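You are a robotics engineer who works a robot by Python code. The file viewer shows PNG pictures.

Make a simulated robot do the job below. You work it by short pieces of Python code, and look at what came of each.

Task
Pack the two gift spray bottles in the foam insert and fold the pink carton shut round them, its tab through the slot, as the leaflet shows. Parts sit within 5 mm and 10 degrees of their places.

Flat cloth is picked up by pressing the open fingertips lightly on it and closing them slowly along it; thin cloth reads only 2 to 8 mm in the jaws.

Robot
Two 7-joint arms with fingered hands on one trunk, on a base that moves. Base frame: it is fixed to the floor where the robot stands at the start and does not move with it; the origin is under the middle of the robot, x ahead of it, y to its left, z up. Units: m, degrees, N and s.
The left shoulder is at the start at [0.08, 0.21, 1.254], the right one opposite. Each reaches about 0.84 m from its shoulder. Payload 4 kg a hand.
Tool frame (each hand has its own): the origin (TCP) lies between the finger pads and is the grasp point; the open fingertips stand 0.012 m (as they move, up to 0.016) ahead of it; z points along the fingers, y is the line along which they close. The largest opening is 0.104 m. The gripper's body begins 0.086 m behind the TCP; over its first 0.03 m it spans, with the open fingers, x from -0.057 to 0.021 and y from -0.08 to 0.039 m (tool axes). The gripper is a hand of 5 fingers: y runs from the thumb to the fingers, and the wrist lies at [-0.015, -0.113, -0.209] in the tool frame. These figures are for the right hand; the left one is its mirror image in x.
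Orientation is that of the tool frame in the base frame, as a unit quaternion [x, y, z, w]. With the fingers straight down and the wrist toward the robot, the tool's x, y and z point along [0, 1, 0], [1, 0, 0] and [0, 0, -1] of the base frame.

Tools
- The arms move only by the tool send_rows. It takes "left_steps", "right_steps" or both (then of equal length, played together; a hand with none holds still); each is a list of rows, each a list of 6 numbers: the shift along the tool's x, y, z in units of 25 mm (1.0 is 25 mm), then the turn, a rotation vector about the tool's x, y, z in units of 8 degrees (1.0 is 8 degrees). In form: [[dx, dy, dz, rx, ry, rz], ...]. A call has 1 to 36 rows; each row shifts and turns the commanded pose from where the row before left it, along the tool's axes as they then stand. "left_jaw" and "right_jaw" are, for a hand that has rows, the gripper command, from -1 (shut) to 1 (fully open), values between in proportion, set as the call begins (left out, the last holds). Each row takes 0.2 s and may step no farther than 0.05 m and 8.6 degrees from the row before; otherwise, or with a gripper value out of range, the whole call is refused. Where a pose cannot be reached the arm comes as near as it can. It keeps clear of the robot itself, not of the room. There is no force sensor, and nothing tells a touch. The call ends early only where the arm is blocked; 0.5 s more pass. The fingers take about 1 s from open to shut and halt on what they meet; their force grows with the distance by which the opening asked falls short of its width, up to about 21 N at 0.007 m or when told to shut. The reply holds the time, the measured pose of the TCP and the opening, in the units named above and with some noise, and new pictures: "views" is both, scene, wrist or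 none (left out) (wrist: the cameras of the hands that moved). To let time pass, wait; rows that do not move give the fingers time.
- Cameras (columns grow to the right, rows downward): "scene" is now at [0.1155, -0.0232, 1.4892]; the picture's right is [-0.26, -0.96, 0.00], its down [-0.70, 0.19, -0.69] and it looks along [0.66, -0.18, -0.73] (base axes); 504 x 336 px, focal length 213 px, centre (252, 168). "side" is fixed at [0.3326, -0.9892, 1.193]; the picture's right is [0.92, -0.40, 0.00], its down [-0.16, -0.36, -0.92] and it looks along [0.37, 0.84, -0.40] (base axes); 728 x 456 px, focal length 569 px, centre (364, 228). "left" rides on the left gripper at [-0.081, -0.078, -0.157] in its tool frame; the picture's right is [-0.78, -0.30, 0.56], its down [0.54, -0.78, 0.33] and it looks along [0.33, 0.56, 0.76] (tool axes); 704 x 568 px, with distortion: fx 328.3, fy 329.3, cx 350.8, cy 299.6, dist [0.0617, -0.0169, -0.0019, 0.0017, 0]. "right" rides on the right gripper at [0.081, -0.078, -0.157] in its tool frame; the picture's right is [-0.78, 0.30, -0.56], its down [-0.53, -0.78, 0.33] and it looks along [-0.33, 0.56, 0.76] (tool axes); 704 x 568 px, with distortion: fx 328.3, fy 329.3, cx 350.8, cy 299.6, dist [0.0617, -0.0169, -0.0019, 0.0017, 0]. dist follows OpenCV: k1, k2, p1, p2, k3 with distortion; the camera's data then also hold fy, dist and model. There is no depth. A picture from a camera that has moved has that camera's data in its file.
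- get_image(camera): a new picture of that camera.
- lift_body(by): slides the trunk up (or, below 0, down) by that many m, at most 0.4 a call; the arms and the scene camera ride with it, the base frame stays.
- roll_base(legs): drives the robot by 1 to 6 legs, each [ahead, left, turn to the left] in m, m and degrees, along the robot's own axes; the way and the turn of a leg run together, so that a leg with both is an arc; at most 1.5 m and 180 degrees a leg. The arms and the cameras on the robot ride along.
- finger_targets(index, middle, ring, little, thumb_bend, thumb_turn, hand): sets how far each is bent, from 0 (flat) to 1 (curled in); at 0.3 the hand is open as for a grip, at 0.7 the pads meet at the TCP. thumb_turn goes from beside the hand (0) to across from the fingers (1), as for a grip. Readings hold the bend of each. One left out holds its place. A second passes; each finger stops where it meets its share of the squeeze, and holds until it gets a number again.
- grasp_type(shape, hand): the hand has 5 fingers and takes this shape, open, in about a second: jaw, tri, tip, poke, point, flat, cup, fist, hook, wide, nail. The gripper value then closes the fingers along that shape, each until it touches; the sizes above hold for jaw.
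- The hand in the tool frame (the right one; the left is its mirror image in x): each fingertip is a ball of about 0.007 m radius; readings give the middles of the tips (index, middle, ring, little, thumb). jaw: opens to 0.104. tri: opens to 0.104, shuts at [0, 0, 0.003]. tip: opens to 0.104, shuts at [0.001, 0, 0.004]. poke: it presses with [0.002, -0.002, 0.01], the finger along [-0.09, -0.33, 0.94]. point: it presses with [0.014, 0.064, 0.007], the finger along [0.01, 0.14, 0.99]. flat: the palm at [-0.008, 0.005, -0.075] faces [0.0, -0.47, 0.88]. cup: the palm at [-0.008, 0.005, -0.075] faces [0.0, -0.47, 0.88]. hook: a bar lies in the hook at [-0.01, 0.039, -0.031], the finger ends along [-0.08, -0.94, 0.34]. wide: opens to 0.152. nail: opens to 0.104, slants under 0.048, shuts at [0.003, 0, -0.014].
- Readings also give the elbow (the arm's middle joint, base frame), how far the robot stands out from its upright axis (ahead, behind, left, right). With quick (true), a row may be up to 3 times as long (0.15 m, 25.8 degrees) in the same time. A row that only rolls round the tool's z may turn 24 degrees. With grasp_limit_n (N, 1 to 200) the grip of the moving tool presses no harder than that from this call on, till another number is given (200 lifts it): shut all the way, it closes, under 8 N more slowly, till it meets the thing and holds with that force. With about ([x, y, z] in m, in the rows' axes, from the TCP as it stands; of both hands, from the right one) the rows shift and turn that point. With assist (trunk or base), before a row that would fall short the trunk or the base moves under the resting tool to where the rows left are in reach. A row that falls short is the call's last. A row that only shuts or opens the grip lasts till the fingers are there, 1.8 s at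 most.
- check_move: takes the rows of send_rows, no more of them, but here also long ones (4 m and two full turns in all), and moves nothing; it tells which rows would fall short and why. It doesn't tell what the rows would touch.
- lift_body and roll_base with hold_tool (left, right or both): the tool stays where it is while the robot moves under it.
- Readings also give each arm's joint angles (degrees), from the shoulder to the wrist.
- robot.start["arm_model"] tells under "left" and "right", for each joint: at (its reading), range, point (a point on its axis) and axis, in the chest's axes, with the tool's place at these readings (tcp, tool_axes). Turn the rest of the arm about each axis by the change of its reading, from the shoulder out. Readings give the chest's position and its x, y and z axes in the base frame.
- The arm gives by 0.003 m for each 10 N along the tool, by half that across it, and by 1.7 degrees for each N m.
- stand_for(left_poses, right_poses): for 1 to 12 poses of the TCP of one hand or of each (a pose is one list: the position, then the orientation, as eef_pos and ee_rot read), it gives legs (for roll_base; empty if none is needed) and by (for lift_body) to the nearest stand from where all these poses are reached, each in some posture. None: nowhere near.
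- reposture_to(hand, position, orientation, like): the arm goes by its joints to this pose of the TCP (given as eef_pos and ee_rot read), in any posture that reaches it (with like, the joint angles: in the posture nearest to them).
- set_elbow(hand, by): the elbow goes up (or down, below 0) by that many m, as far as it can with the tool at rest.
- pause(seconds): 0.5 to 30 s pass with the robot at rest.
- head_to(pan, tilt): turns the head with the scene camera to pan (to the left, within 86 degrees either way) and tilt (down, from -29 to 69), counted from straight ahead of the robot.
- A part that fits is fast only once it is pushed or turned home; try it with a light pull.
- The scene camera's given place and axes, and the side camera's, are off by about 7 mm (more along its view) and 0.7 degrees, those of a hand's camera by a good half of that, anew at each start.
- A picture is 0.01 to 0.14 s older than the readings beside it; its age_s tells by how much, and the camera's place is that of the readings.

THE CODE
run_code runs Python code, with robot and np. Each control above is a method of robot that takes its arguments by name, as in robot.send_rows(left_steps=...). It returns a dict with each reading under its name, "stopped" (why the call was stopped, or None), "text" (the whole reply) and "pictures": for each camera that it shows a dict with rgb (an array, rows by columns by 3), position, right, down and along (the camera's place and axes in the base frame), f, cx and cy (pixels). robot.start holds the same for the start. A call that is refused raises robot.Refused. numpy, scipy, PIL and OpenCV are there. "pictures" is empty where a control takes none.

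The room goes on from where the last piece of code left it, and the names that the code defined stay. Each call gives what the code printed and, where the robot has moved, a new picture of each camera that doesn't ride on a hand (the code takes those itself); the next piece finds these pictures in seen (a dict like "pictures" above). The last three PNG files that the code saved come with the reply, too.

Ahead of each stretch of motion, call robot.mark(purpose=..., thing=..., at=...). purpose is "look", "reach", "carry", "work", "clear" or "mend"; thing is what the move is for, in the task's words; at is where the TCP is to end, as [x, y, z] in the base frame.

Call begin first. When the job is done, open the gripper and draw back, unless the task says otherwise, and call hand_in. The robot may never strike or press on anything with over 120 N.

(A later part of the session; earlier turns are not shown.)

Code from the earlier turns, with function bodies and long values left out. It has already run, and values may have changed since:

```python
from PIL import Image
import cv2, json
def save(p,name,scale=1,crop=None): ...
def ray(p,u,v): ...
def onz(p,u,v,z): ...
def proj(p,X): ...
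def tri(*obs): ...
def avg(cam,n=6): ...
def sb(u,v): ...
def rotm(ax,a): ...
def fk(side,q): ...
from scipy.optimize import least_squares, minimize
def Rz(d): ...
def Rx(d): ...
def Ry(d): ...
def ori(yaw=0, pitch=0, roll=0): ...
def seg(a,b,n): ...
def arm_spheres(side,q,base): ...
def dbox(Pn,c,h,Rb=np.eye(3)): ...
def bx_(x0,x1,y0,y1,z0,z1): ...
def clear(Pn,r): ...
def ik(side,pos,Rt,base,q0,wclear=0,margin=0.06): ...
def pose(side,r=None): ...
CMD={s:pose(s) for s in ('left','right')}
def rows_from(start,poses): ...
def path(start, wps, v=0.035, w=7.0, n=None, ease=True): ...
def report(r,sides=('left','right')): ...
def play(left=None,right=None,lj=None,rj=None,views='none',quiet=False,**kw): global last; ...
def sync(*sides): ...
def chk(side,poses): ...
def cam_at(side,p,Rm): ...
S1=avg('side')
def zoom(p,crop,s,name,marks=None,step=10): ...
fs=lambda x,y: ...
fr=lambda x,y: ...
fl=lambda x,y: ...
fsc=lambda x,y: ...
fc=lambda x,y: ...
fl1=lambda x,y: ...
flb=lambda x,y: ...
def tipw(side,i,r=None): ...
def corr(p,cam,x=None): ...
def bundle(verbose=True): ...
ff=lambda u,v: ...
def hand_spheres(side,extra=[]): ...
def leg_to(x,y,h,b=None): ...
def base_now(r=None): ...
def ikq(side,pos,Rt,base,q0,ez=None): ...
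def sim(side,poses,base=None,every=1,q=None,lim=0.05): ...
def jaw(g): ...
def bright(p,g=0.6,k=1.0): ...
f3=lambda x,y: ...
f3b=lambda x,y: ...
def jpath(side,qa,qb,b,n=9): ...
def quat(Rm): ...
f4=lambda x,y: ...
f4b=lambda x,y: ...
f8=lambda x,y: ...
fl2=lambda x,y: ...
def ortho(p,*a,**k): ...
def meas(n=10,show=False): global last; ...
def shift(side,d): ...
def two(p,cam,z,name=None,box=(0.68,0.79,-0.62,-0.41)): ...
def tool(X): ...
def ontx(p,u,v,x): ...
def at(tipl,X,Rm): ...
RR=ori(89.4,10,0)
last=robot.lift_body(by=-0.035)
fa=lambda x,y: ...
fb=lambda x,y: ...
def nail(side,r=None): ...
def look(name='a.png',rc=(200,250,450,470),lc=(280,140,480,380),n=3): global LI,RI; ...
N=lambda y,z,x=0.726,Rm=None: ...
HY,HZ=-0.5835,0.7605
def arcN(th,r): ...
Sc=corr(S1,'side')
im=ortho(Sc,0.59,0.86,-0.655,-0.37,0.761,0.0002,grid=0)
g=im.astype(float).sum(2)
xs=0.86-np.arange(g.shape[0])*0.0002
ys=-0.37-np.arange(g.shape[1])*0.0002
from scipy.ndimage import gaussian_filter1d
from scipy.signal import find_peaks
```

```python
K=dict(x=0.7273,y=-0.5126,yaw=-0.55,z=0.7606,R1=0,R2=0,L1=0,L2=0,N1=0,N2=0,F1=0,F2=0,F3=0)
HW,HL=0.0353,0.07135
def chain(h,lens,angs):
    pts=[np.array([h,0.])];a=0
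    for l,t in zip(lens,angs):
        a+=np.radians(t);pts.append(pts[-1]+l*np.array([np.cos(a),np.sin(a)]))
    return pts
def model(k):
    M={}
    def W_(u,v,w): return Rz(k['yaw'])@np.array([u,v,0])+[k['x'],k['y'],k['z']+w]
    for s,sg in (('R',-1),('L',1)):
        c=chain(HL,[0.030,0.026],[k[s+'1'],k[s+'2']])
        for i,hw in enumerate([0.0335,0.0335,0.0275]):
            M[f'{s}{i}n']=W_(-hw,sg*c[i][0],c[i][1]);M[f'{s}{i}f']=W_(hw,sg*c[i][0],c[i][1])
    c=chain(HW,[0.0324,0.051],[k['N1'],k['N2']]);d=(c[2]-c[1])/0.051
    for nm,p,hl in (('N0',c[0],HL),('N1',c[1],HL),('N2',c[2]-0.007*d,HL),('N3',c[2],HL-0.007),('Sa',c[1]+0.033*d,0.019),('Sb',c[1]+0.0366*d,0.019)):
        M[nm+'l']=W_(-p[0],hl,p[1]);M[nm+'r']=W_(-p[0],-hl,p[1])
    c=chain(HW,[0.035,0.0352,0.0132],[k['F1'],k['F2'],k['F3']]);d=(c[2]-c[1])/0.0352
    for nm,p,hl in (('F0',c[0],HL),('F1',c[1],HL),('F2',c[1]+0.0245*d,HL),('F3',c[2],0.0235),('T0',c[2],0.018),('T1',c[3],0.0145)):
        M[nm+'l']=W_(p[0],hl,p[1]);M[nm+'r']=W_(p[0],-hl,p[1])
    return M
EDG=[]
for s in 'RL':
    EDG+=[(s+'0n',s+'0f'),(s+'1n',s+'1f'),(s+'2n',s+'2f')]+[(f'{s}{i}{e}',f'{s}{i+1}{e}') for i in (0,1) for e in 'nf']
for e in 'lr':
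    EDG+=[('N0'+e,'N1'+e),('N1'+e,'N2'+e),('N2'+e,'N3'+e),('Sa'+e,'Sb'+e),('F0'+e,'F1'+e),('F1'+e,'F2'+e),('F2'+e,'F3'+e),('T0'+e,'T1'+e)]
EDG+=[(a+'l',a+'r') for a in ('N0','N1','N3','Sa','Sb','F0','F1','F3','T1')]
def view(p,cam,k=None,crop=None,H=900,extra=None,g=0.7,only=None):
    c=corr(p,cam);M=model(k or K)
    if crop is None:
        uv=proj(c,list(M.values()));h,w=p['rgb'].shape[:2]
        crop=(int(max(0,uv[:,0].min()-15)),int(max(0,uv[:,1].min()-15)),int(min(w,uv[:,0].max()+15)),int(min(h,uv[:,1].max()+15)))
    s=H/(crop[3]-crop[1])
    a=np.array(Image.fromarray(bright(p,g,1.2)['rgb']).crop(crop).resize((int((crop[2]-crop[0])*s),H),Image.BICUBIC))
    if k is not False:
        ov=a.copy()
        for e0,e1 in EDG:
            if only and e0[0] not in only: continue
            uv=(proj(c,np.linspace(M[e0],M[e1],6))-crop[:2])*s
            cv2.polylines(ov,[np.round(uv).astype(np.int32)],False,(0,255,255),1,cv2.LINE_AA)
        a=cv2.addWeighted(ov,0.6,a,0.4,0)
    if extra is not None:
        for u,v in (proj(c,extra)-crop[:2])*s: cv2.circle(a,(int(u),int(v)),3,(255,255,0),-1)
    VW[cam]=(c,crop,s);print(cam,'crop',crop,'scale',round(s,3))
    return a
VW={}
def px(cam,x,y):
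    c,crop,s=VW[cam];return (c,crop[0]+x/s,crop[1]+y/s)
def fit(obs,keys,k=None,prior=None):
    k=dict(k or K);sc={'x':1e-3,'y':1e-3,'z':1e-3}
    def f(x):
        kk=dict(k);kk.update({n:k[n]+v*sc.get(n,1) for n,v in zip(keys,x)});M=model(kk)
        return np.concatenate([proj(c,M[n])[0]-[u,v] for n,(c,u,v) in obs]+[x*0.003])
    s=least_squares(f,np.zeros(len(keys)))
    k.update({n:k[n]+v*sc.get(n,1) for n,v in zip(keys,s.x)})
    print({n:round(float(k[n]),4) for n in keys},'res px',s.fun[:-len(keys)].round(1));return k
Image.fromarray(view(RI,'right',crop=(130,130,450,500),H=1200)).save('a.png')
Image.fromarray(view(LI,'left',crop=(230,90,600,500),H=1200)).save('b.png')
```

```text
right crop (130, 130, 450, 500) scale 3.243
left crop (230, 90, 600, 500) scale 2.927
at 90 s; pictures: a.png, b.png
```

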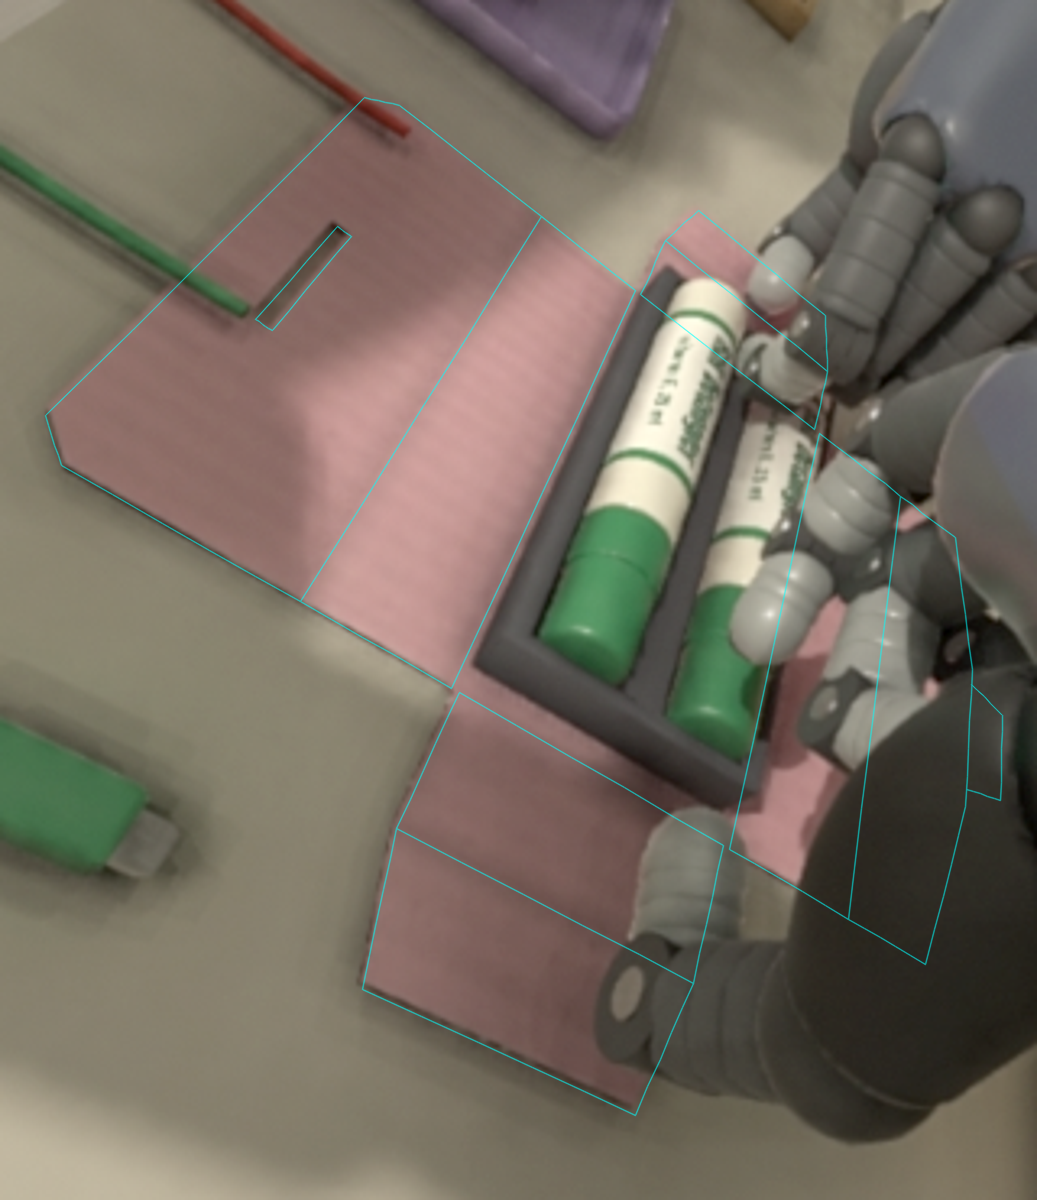

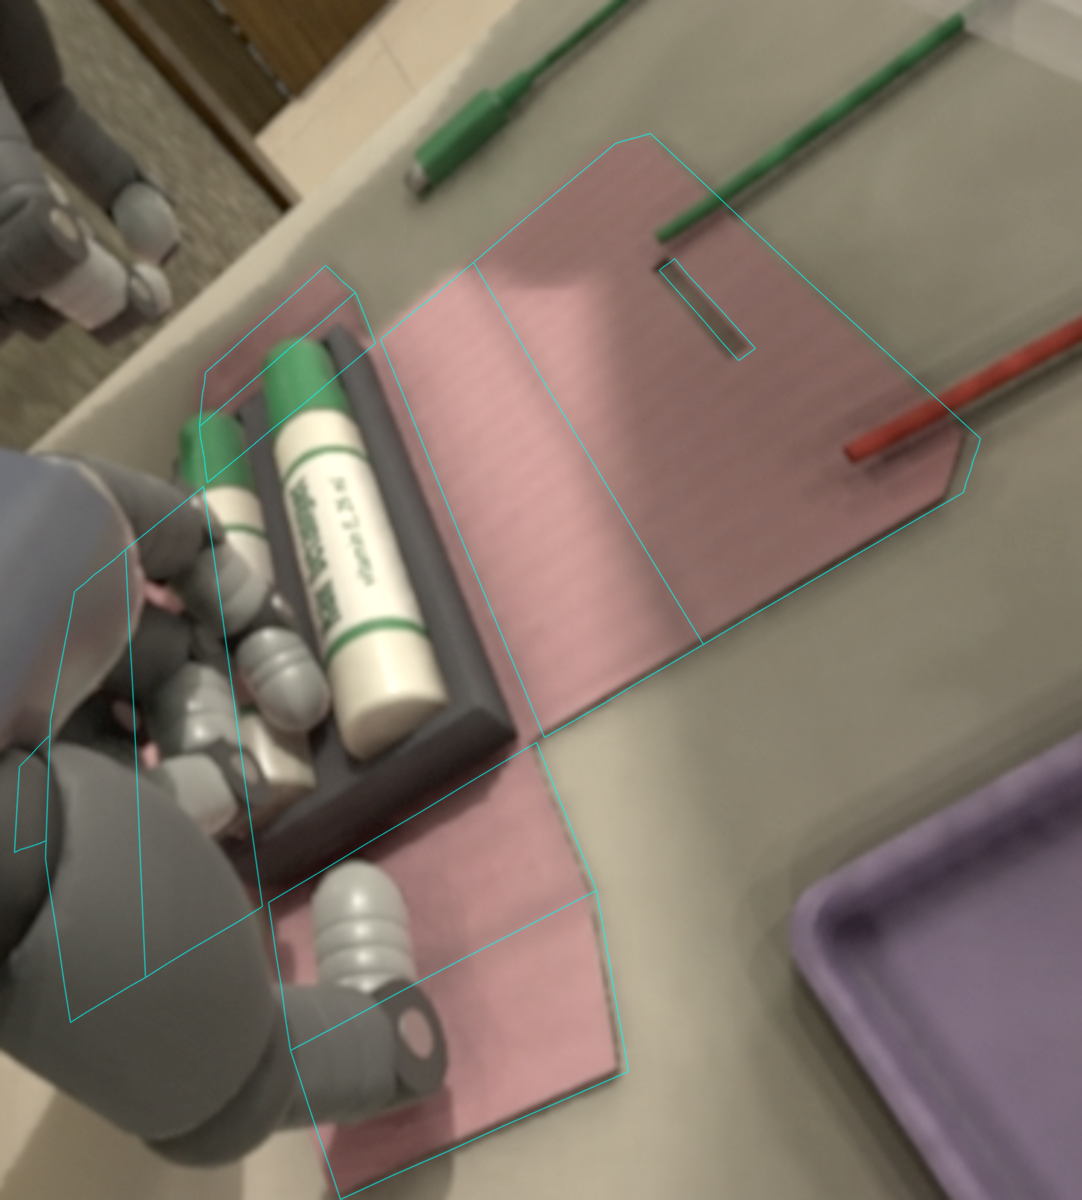

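```python
c=dict(RI);d=np.array([0.7284,-0.6172,0.7716])-pose('right')[0];c['position']=RI['position']+d;c=corr(c,'right')
s=900/220
fit([('R0n',(c,200+417/s,250+188/s)),('R1n',(c,200+377/s,250+322/s)),('R2n',(c,200+394/s,250+462/s))],['x','y','R1','R2']);
cl=corr(LI,'left');s=900/240
fit([('R0n',(cl,280+(1305-1022)/s,140+250/s)),('R2n',(cl,280+(1210-1022)/s,140+118/s)),('R1n',(cl,280+(1268-1022)/s,140+177/s))],['x','y','R1','R2']);
```

```text
{'x': 0.7258, 'y': -0.5137, 'R1': 12.1025, 'R2': 12.4362} res px [ 0.1 -0.  -0.6 -0.5  0.4  0.4]
{'x': 0.7295, 'y': -0.5161, 'R1': 7.2762, 'R2': 14.0502} res px [-0.3  0.2 -0.1  0.1  0.4 -0.4]
at 90 s; pictures: none, as the robot has not moved
```

```python
def edge(al,be,l1=0.030,l2=0.026):
    a,b=np.radians(al),np.radians(al+be);return l1*np.cos(a)+l2*np.cos(b),l1*np.sin(a)+l2*np.sin(b)
robot.mark(purpose='mend',thing='pink carton, right end wall',at=[0.727,-0.59,0.80])
pl=path(CMD['right'],[N(-0.638,0.785),N(-0.648,0.764)],v=0.02)+[N(-0.647,0.7575),N(-0.643,0.757),N(-0.639,0.757),N(-0.6352,0.757)]
seq=[(2,4),(6,14),(11,28),(17,44),(24,58),(30,66)]
pl+=[N(-0.5833-edge(*s)[0]+0.0035,0.7582+edge(*s)[1]) for s in seq]
play(right=pl)
print(last['right_fingertips'],nail('right'))
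def look2(k=None,rc=(150,200,450,500),lc=(230,90,500,380),only=None,n=3,name='a.png'):
    global RI,LI
    RI=avg('right',n);LI=avg('left',n)
    Image.fromarray(np.hstack([view(RI,'right',k,rc,only=only),view(LI,'left',k,lc,only=only)])).save(name)
    print('left picture starts at x',int((rc[2]-rc[0])*900/(rc[3]-rc[1])))
look2(dict(K,R1=30,R2=66),only='R')
```

```text
t 94.4 stopped None
right [ 0.7284 -0.585   0.7981] err [ 1.2 -1.5 -0.6] [-0.1  0.1 -0.1] gap 0.0292 q [41.1, 43.4, -41.0, 49.9, 73.2, -92.9, -98.6]
[[0.0017, 0.0222, -0.0132], [-0.0093, -0.0043, -0.0469], [-0.0249, -0.0065, -0.0555], [-0.0361, -0.0081, -0.0624], [0.0014, -0.0227, -0.0149]] [ 0.7269 -0.6051  0.7991]
right crop (150, 200, 450, 500) scale 3.0
left crop (230, 90, 500, 380) scale 3.103
left picture starts at x 900
at 94 s; pictures: scene, side, a.png
```

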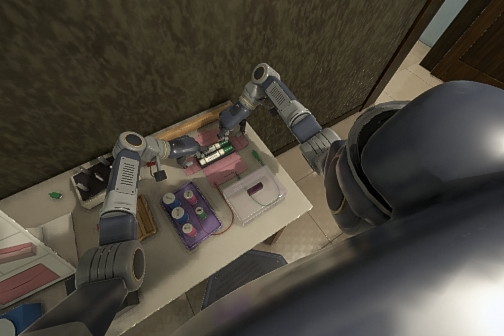

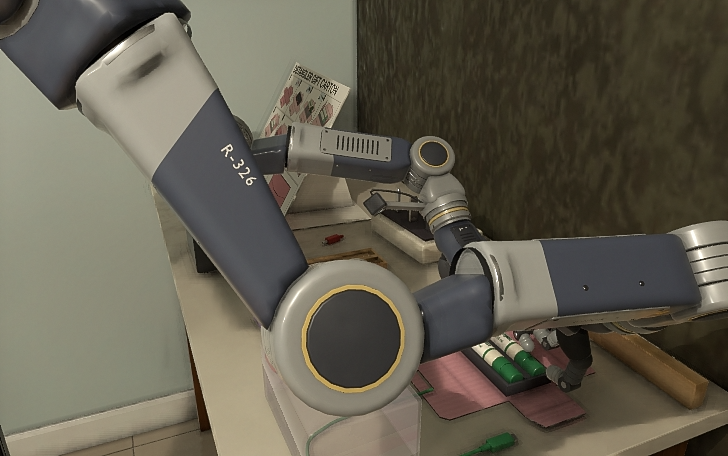

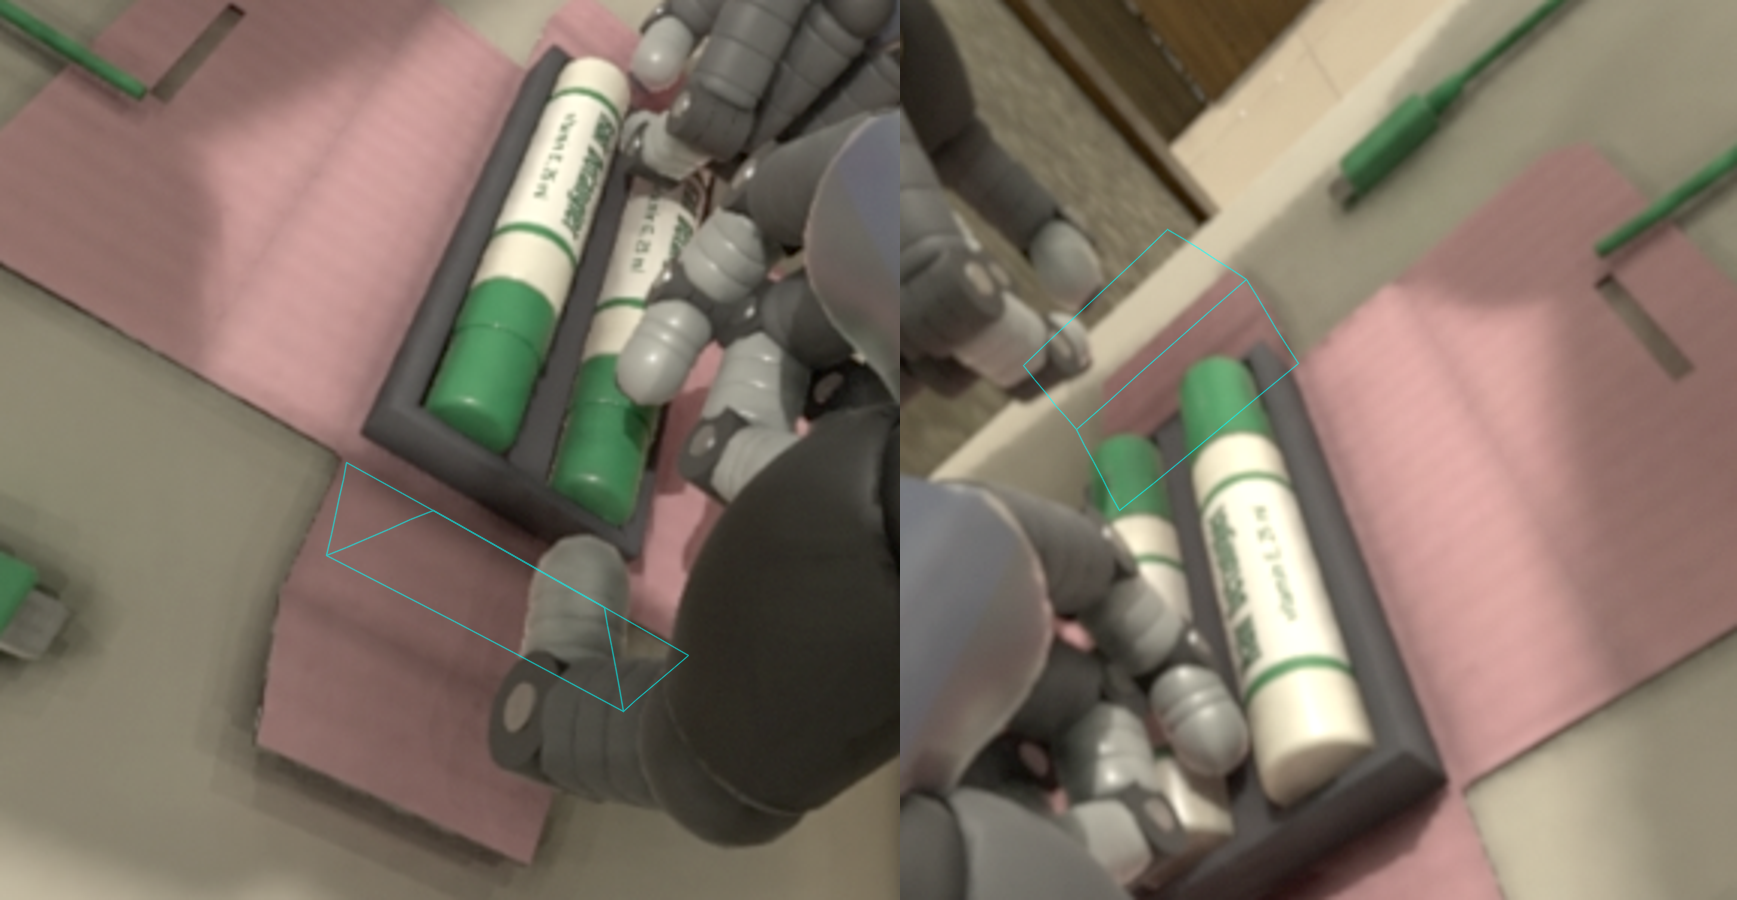

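```python
k=fit([('R0n',px('right',342,459)),('R1n',px('right',280,598)),('R2n',px('right',259,745)),('R2f',px('right',530,862))],['x','y','R1','R2'])
print(edge(k['R1'],k['R2']))
k=fit([('R0n',px('left',400,365)),('R2n',px('left',343,270))],['x','y','R2'])
print(edge(k['R1'],k['R2']))
SI=avg('side',6)
Image.fromarray(view(SI,'side',K,(490,340,620,440),H=900,only='R')).save('a.png')
Image.fromarray(view(LI,'left',False,(230,130,330,230),H=900,g=0.6)).save('b.png')
```

```text
{'x': 0.7266, 'y': -0.5119, 'R1': -3.4551, 'R2': 19.0287} res px [ 0.9 -0.5 -1.  -0.5  0.  -0.2  0.4  0.9]
(np.float64(0.05499091349835759), np.float64(0.005172387726001579))
{'x': 0.7262, 'y': -0.5111, 'R2': 8.1287} res px [ 0.6 -0.6 -0.7  0.7]
(np.float64(0.055738778600098696), np.float64(0.0036763128505475882))
side crop (490, 340, 620, 440) scale 9.0
left crop (230, 130, 330, 230) scale 9.0
at 94 s; pictures: a.png, b.png
```

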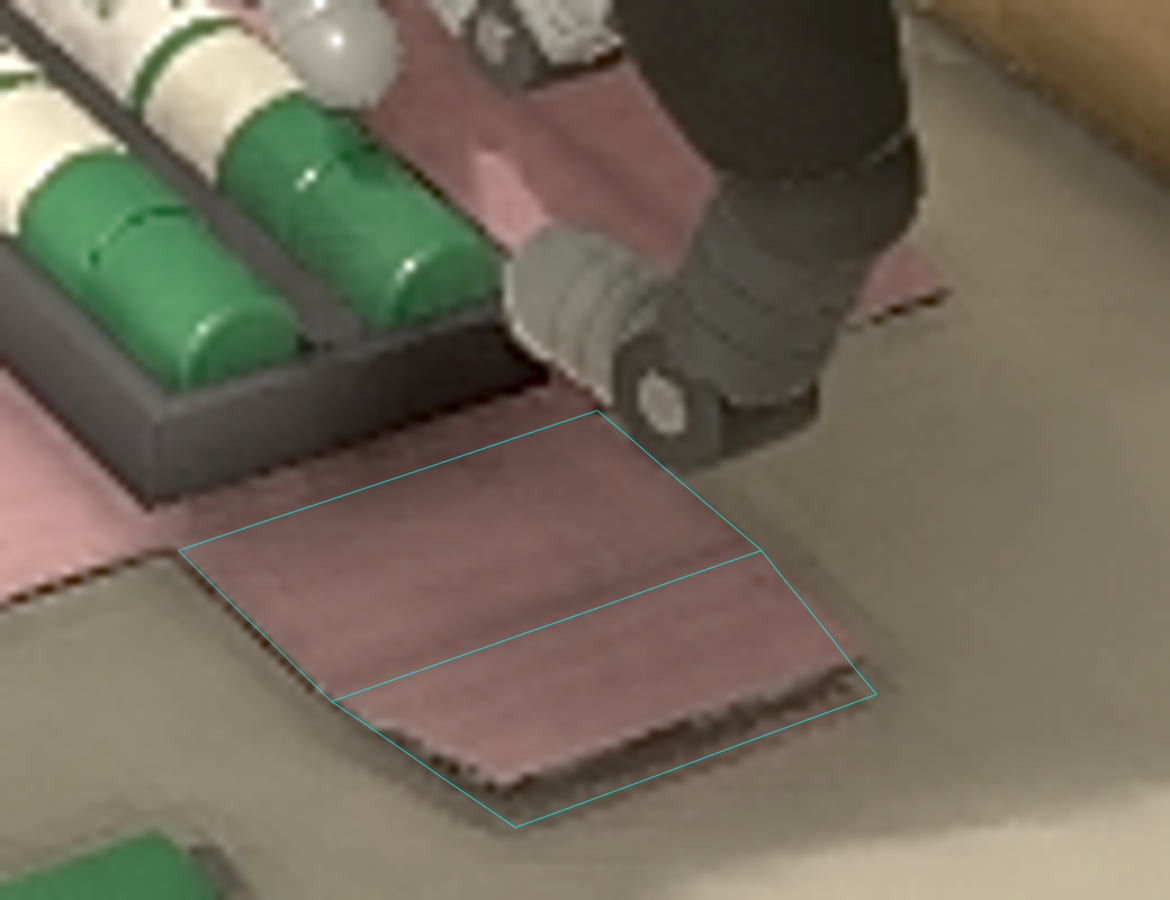

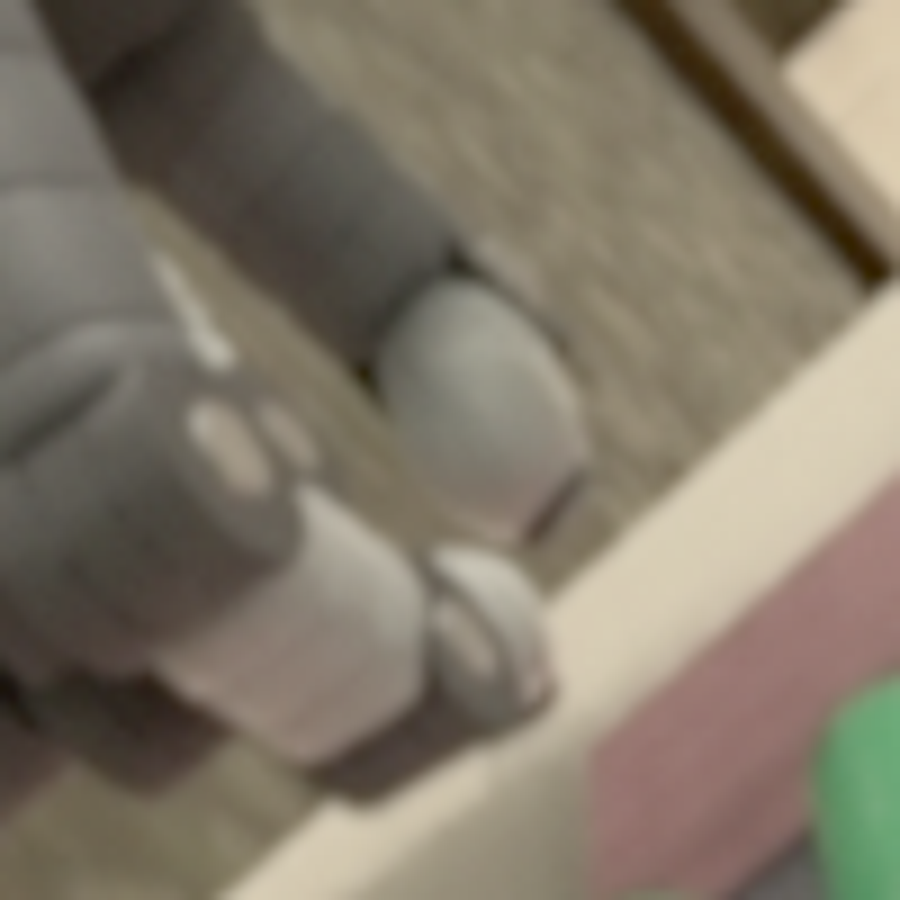

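```python
K.update(x=0.7266,y=-0.5119,R2=10)
def circN(be,r,cy=-0.6129,cz=0.7582): return N(cy-r*np.cos(np.radians(be))+0.0012,cz+r*np.sin(np.radians(be))+0.0008)
pl=path(CMD['right'],[N(-0.635,0.785),N(-0.647,0.763)],v=0.02)+[N(-0.645,0.7605),circN(6,0.027),circN(9,0.0245)]
pl+=[circN(b,0.0238) for b in (18,28,38,48)]
play(right=pl)
print(last['right_fingertips'],nail('right'))
look2(dict(K,R1=0,R2=48),only='R')
```

```text
t 97.3 stopped None
right [ 0.73   -0.611   0.7758] err [ 2.8 -2.9 -0.6] [-0.2  0.1 -0.2] gap 0.0302 q [41.3, 45.4, -41.4, 41.4, 74.0, -91.7, -105.5]
[[0.0017, 0.0222, -0.0132], [-0.0093, -0.0043, -0.0469], [-0.0249, -0.0065, -0.0555], [-0.0361, -0.0081, -0.0624], [0.0017, -0.0245, -0.0143]] [ 0.7281 -0.6328  0.7759]
right crop (150, 200, 450, 500) scale 3.0
left crop (230, 90, 500, 380) scale 3.103
left picture starts at x 900
at 98 s; pictures: scene, side, a.png
```

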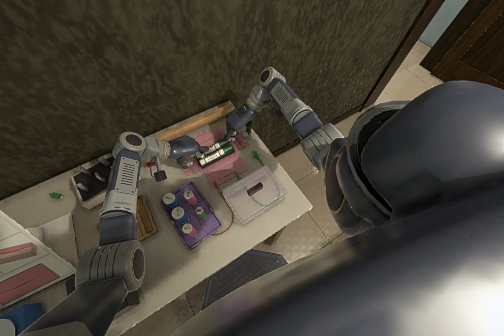

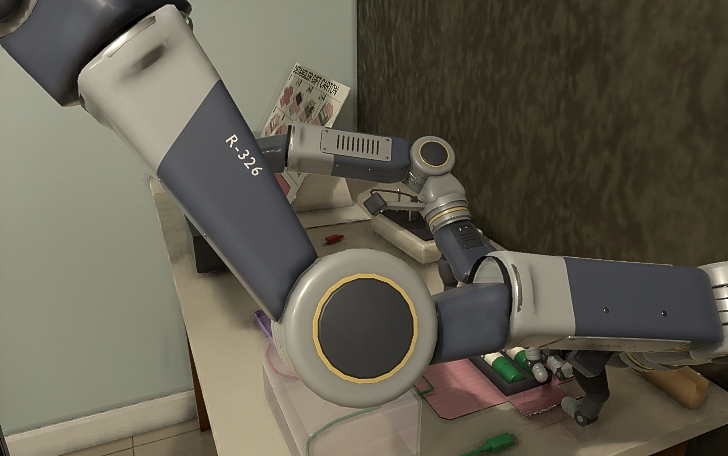

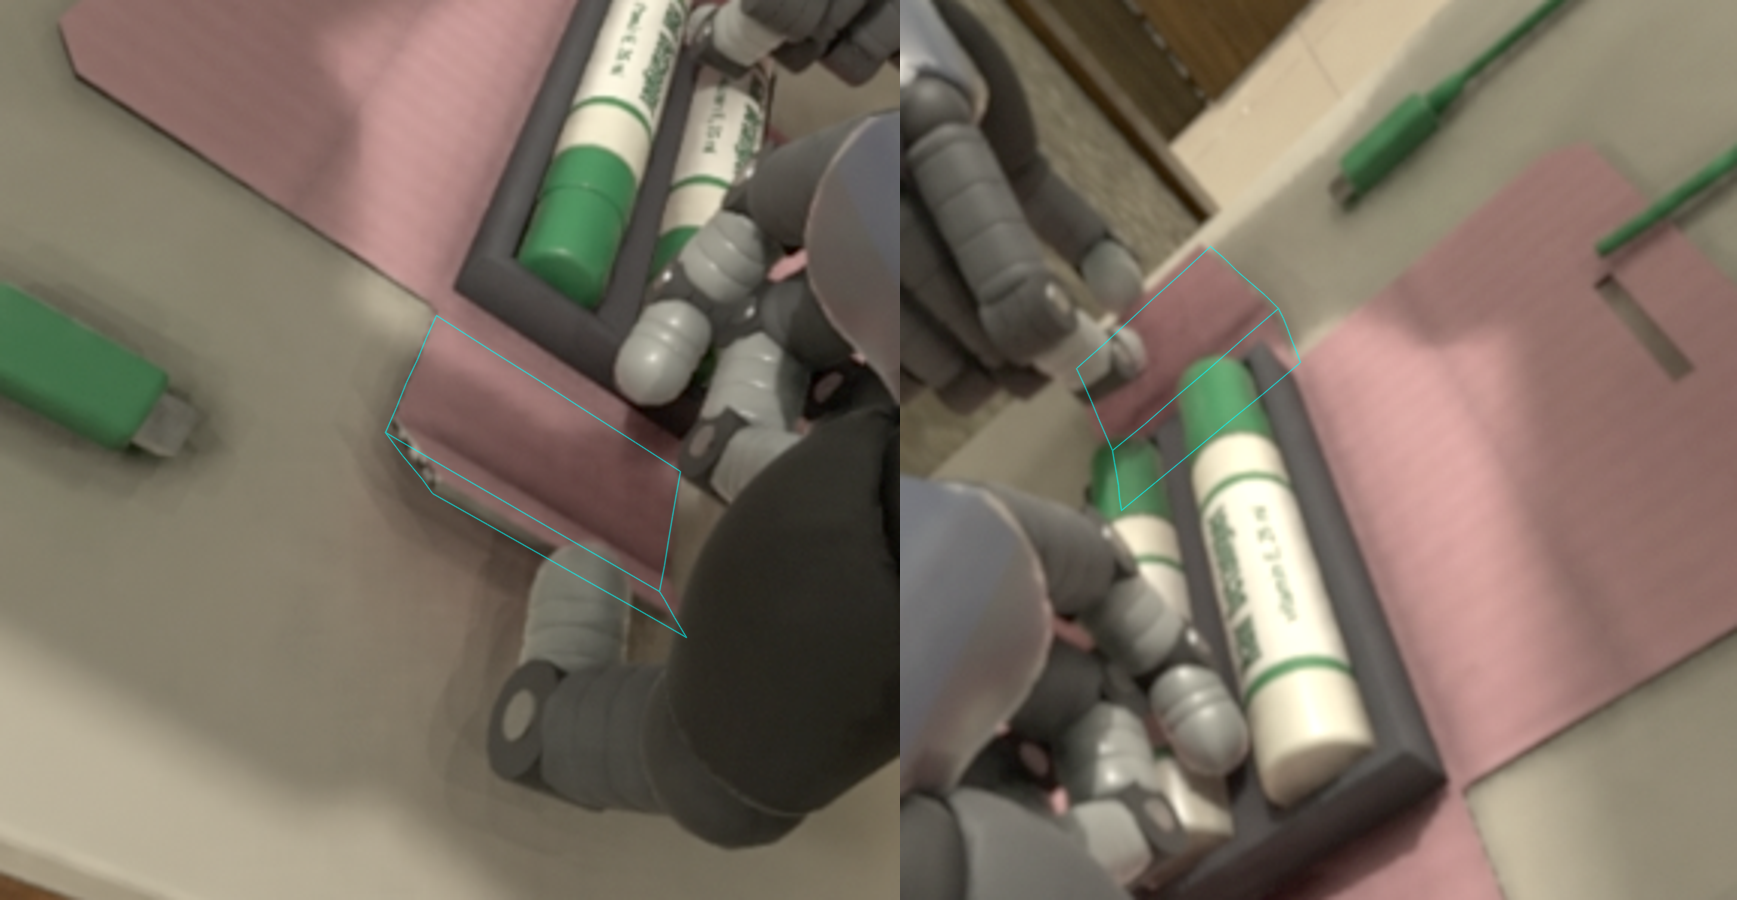

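```python
robot.mark(purpose='work',thing='pink carton, right end wall',at=[0.727,-0.57,0.785])
pl=[N(-0.6150-0.025*np.cos(np.radians(b)),0.7568+0.025*np.sin(np.radians(b))) for b in (70,80,88)]
play(right=pl)
look2(dict(K,R1=0,R2=80),only='R',name='b.png')
pl=path(CMD['right'],[N(-0.622,0.786),N(-0.638,0.783),N(-0.647,0.772),N(-0.645,0.763)],v=0.012)
play(right=pl)
print(last['right_fingertips'],nail('right'))
look2(dict(K,R1=0,R2=55),only='R')
```

```text
t 98.9 stopped None
right [ 0.7295 -0.5972  0.7794] err [ 2.3 -0.9 -2.1] [-0.1  0.1 -0.1] gap 0.029 q [40.9, 44.2, -41.4, 44.5, 73.7, -91.5, -103.1]
right crop (150, 200, 450, 500) scale 3.0
left crop (230, 90, 500, 380) scale 3.103
left picture starts at x 900
t 100.3 stopped None
right [ 0.7292 -0.6271  0.7603] err [ 2.  -1.6 -2.4] [-0.1  0.1 -0.1] gap 0.029 q [40.6, 47.0, -40.2, 35.0, 73.9, -91.3, -110.6]
[[0.0017, 0.0222, -0.0132], [-0.0093, -0.0043, -0.0469], [-0.0249, -0.0065, -0.0555], [-0.0361, -0.0081, -0.0624], [0.0011, -0.023, -0.0145]] [ 0.728  -0.6475  0.7608]
right crop (150, 200, 450, 500) scale 3.0
left crop (230, 90, 500, 380) scale 3.103
left picture starts at x 900
at 100 s; pictures: scene, side, b.png, a.png
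```

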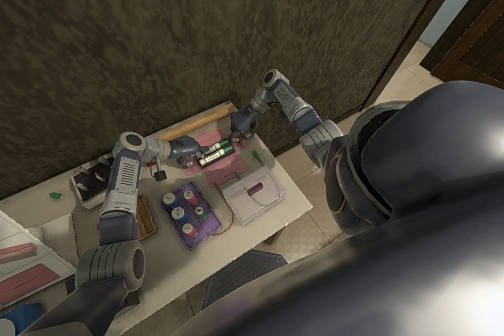

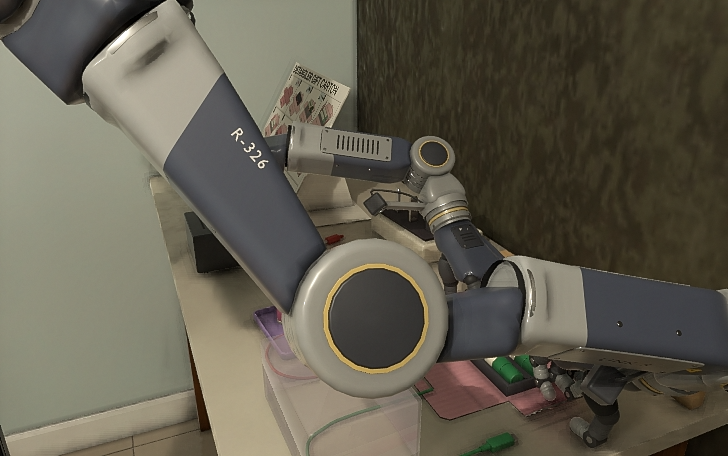

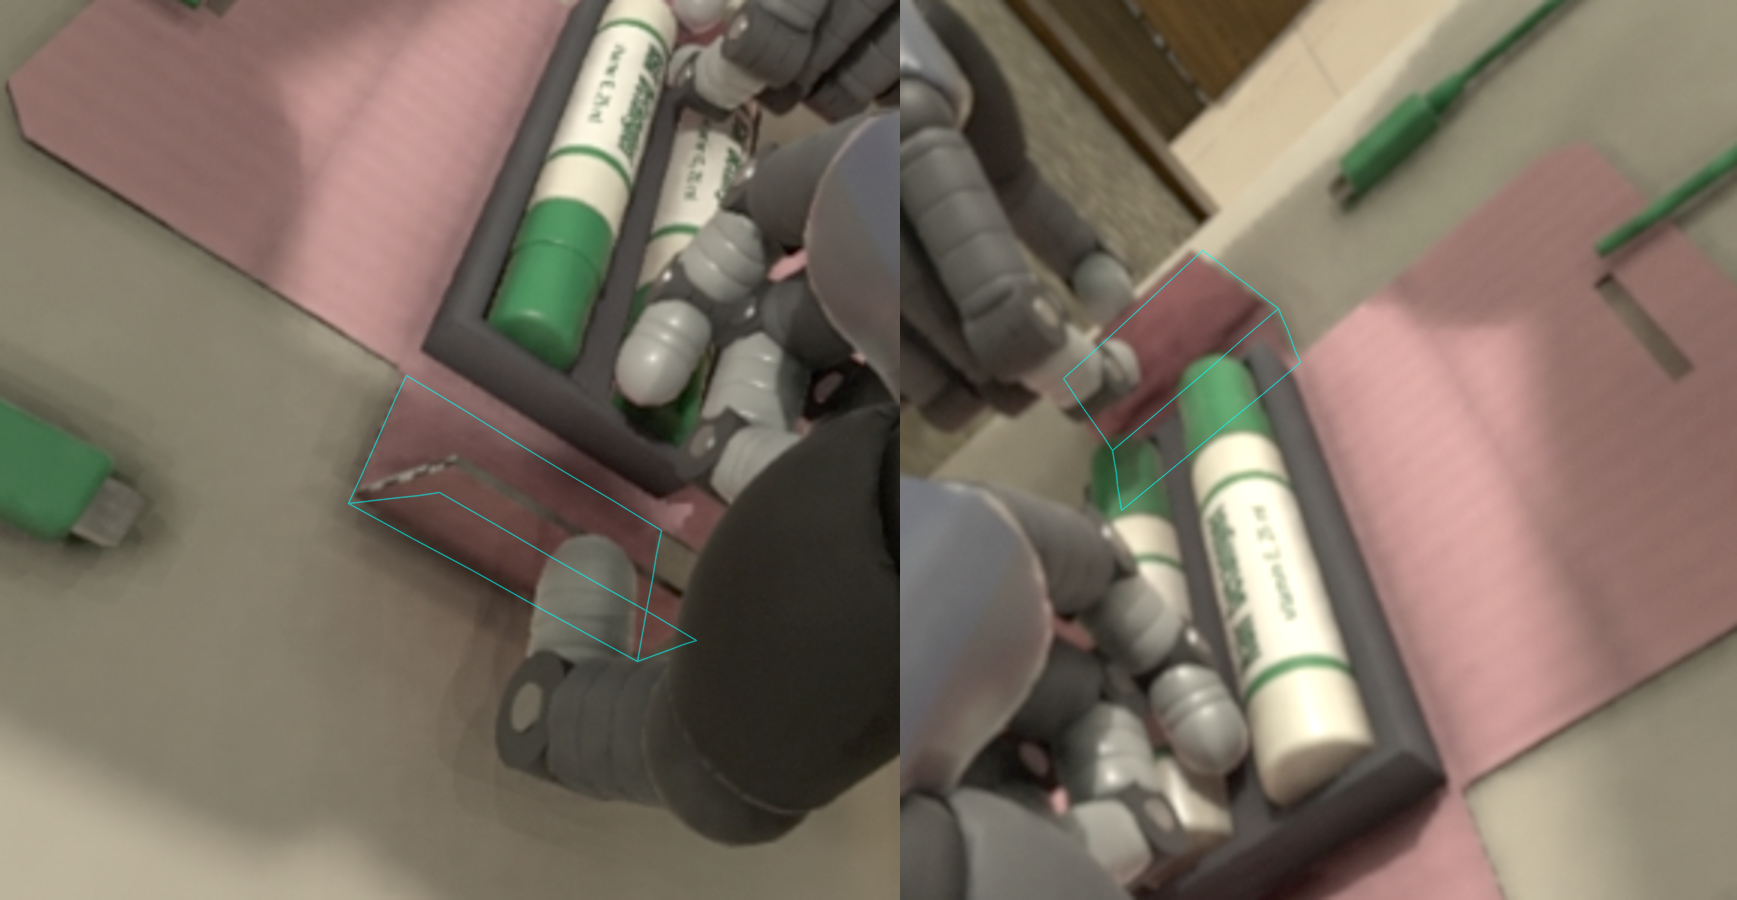

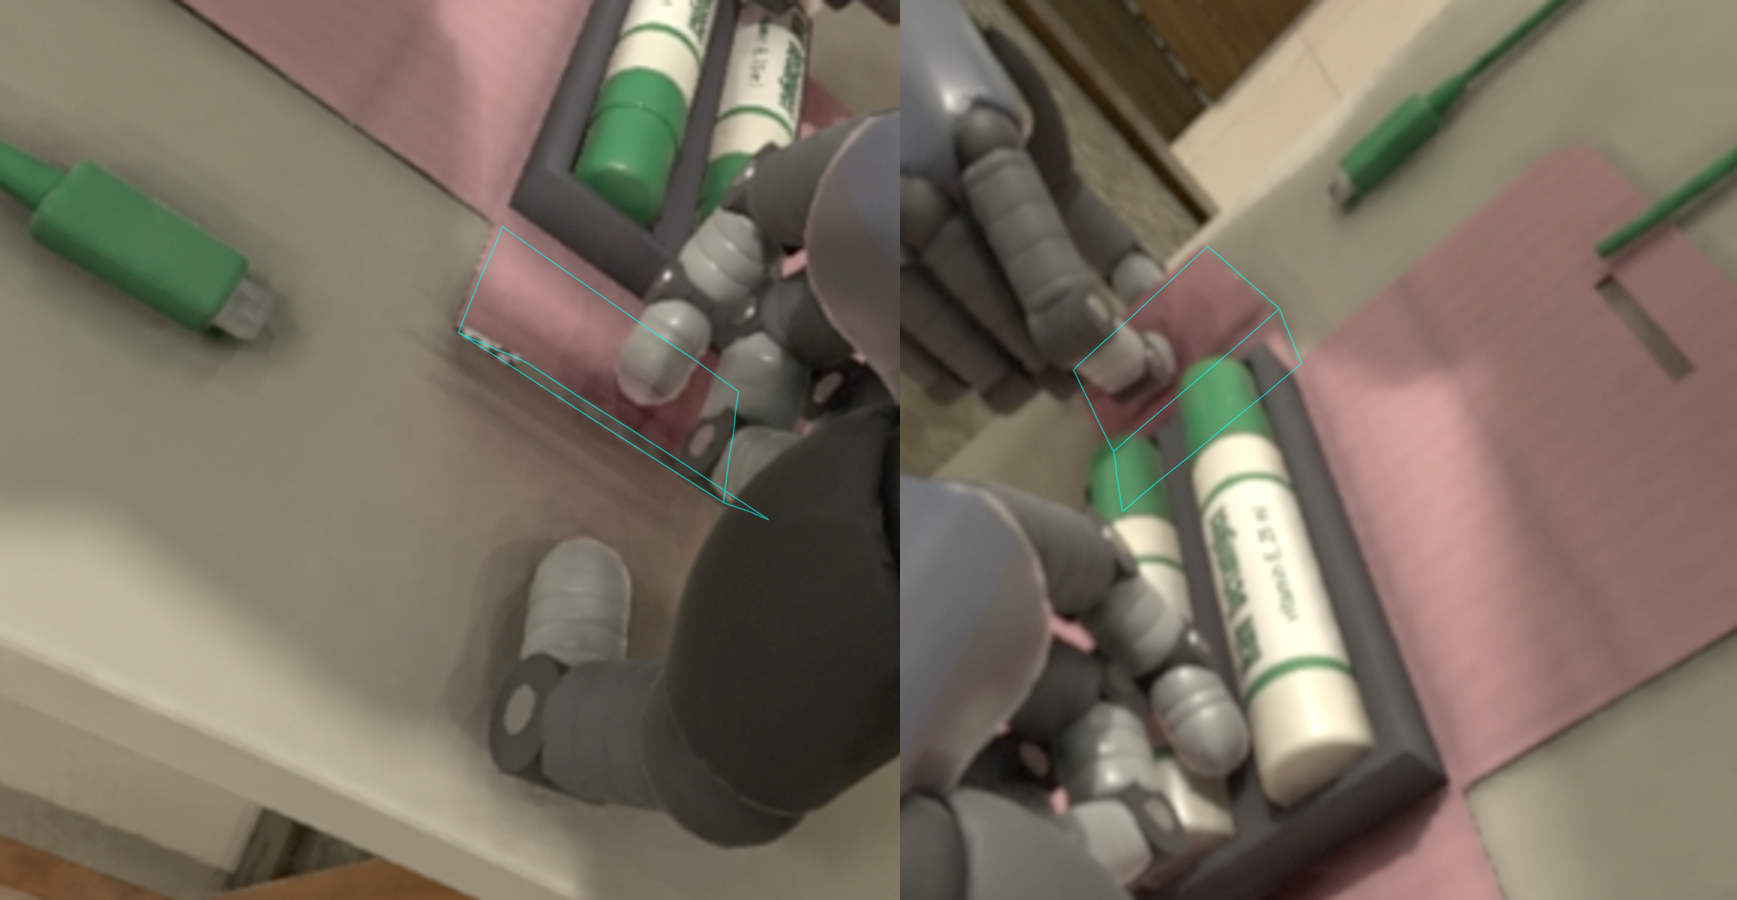

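```python
K.update(R2=56)
IDO={'right':np.array([-0.0001,0.0568,0.0019]),'left':np.array([0.0001,0.0568,0.0019])}
RR0=ori(89.4,0,0);RL0=ori(-90.6,0,0)
def cw(u,v,h,k=None):
    k=k or K
    return Rz(k['yaw'])@np.array([u,v,0.])+[k['x'],k['y'],k['z']+h]
def endR(d,h,u=0,Rm=None,tip=None): return at(IDO['right'] if tip is None else tip,cw(u,-HL-d*1e-3,h*1e-3),RR0 if Rm is None else Rm)
p0=CMD['right'][0]
play(right=path(CMD['right'],[(p0+[0,-0.002,0.022],RR)],n=2),quiet=True)
pl=path(CMD['right'],[endR(42,42,Rm=ori(89.4,5,0)),endR(58,28),endR(53,10)],v=0.02)
print(len(pl));sim('right',pl,None,3)
r=chk('right',pl)
```

```text
7
0 [ 0.7267 -0.636   0.7904] [  43.   47.  -40.   41.   73.  -95. -106.] elb [ 0.45 -0.71  1.  ] 0.0 0.0 {'table': 0.05}
3 [ 0.7248 -0.6839  0.7994] [  46.   51.  -42.   39.   70.  -97. -108.] elb [ 0.45 -0.73  1.02] 0.0 0.0 {}
6 [ 0.7247 -0.693   0.7725] [  45.   50.  -43.   37.   67.  -92. -110.] elb [ 0.45 -0.73  1.02] 0.0 0.0 {'table': 0.028}
every row is in reach
right fingertips at the last pose, as now bent (base frame): [[0.725, -0.672, 0.784], [0.735, -0.698, 0.818], [0.751, -0.701, 0.826], [0.762, -0.702, 0.833], [0.724, -0.717, 0.786]]
at 101 s; pictures: scene, side
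```

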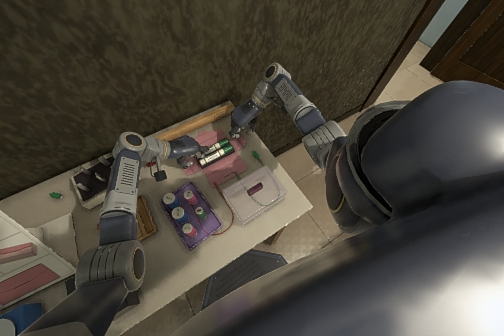

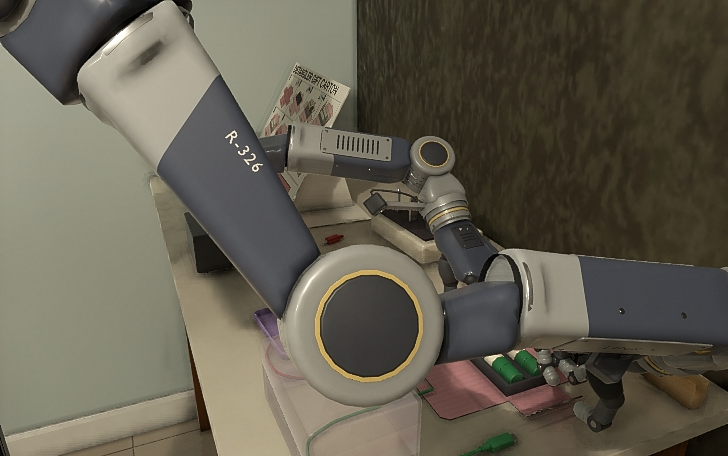

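```python
shift('right',[0.0018,-0.001,-0.0015])
pl=path(CMD['right'],[endR(42,42,Rm=ori(89.4,5,0)),endR(58,28),endR(53,10)],v=0.02)
play(right=pl,rj=1)
print(last['right_fingertips'],tipw('right',0))
IDO['right']=np.array(last['right_fingertips'][0])
pl=[endR(*a) for a in [(46,9),(39,11),(32,14),(26,17.5),(19,21)]]
play(right=pl);print(tipw('right',0),cw(0,-HL-0.019,0.021))
look2(dict(K,R1=64,R2=56),only='R')
```

```text
t 103.0 stopped None
right [ 0.7245 -0.6939  0.7712] err [-0.2 -0.9 -1.3] [ 0.1  0.1 -0.2] gap 0.0952 q [45.8, 50.3, -44.4, 37.8, 68.2, -92.3, -109.5]
[[-0.0001, 0.0574, 0.0025], [-0.0093, -0.0043, -0.0469], [-0.0249, -0.0065, -0.0555], [-0.0361, -0.0081, -0.0624], [-0.0008, -0.0601, 0.0022]] [ 0.7254 -0.6365  0.7688]
t 104.5 stopped None
right [ 0.7249 -0.661   0.7834] err [-0.1 -1.4 -0.7] [ 0.1  0.1 -0.3] gap 0.1001 q [45.6, 47.2, -44.5, 46.5, 67.2, -93.0, -102.7]
[ 0.726  -0.6064  0.7799] [ 0.7257 -0.6022  0.7816]
right crop (150, 200, 450, 500) scale 3.0
left crop (230, 90, 500, 380) scale 3.103
left picture starts at x 900
at 105 s; pictures: scene, side, a.png
```

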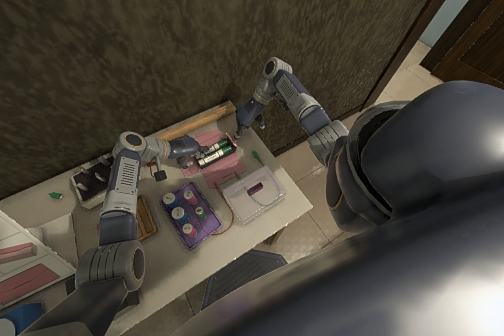

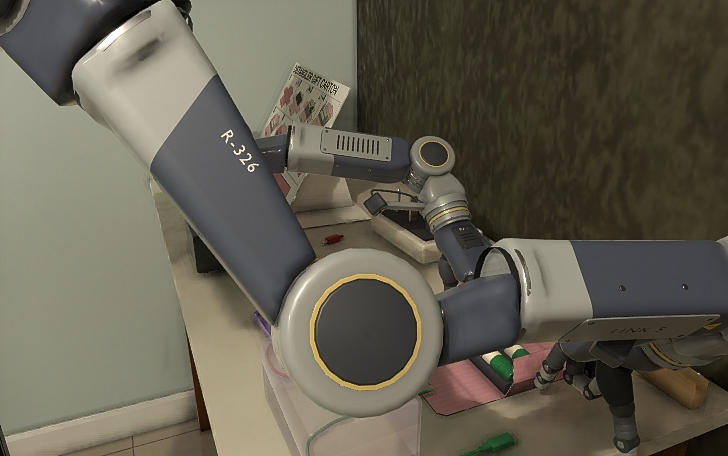

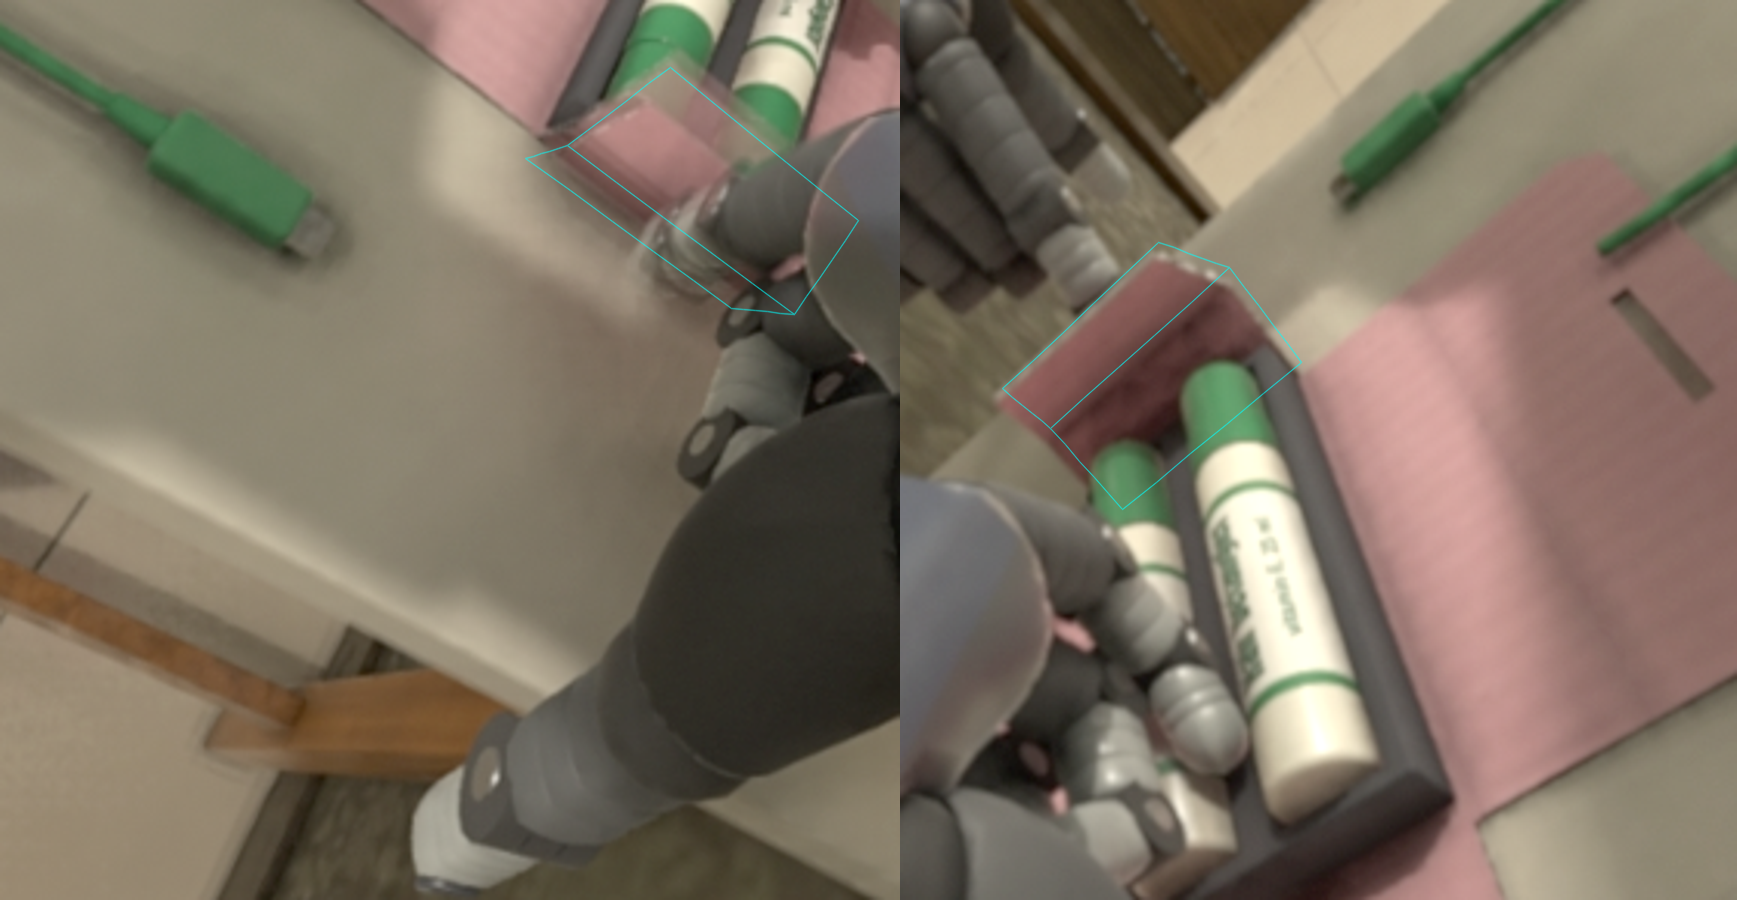

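```python
look2(dict(K,R1=64,R2=56),rc=(200,100,500,400),lc=(230,90,600,500),n=1)
```

```text
right crop (200, 100, 500, 400) scale 3.0
left crop (230, 90, 600, 500) scale 2.195
left picture starts at x 900
at 105 s; pictures: a.png
```

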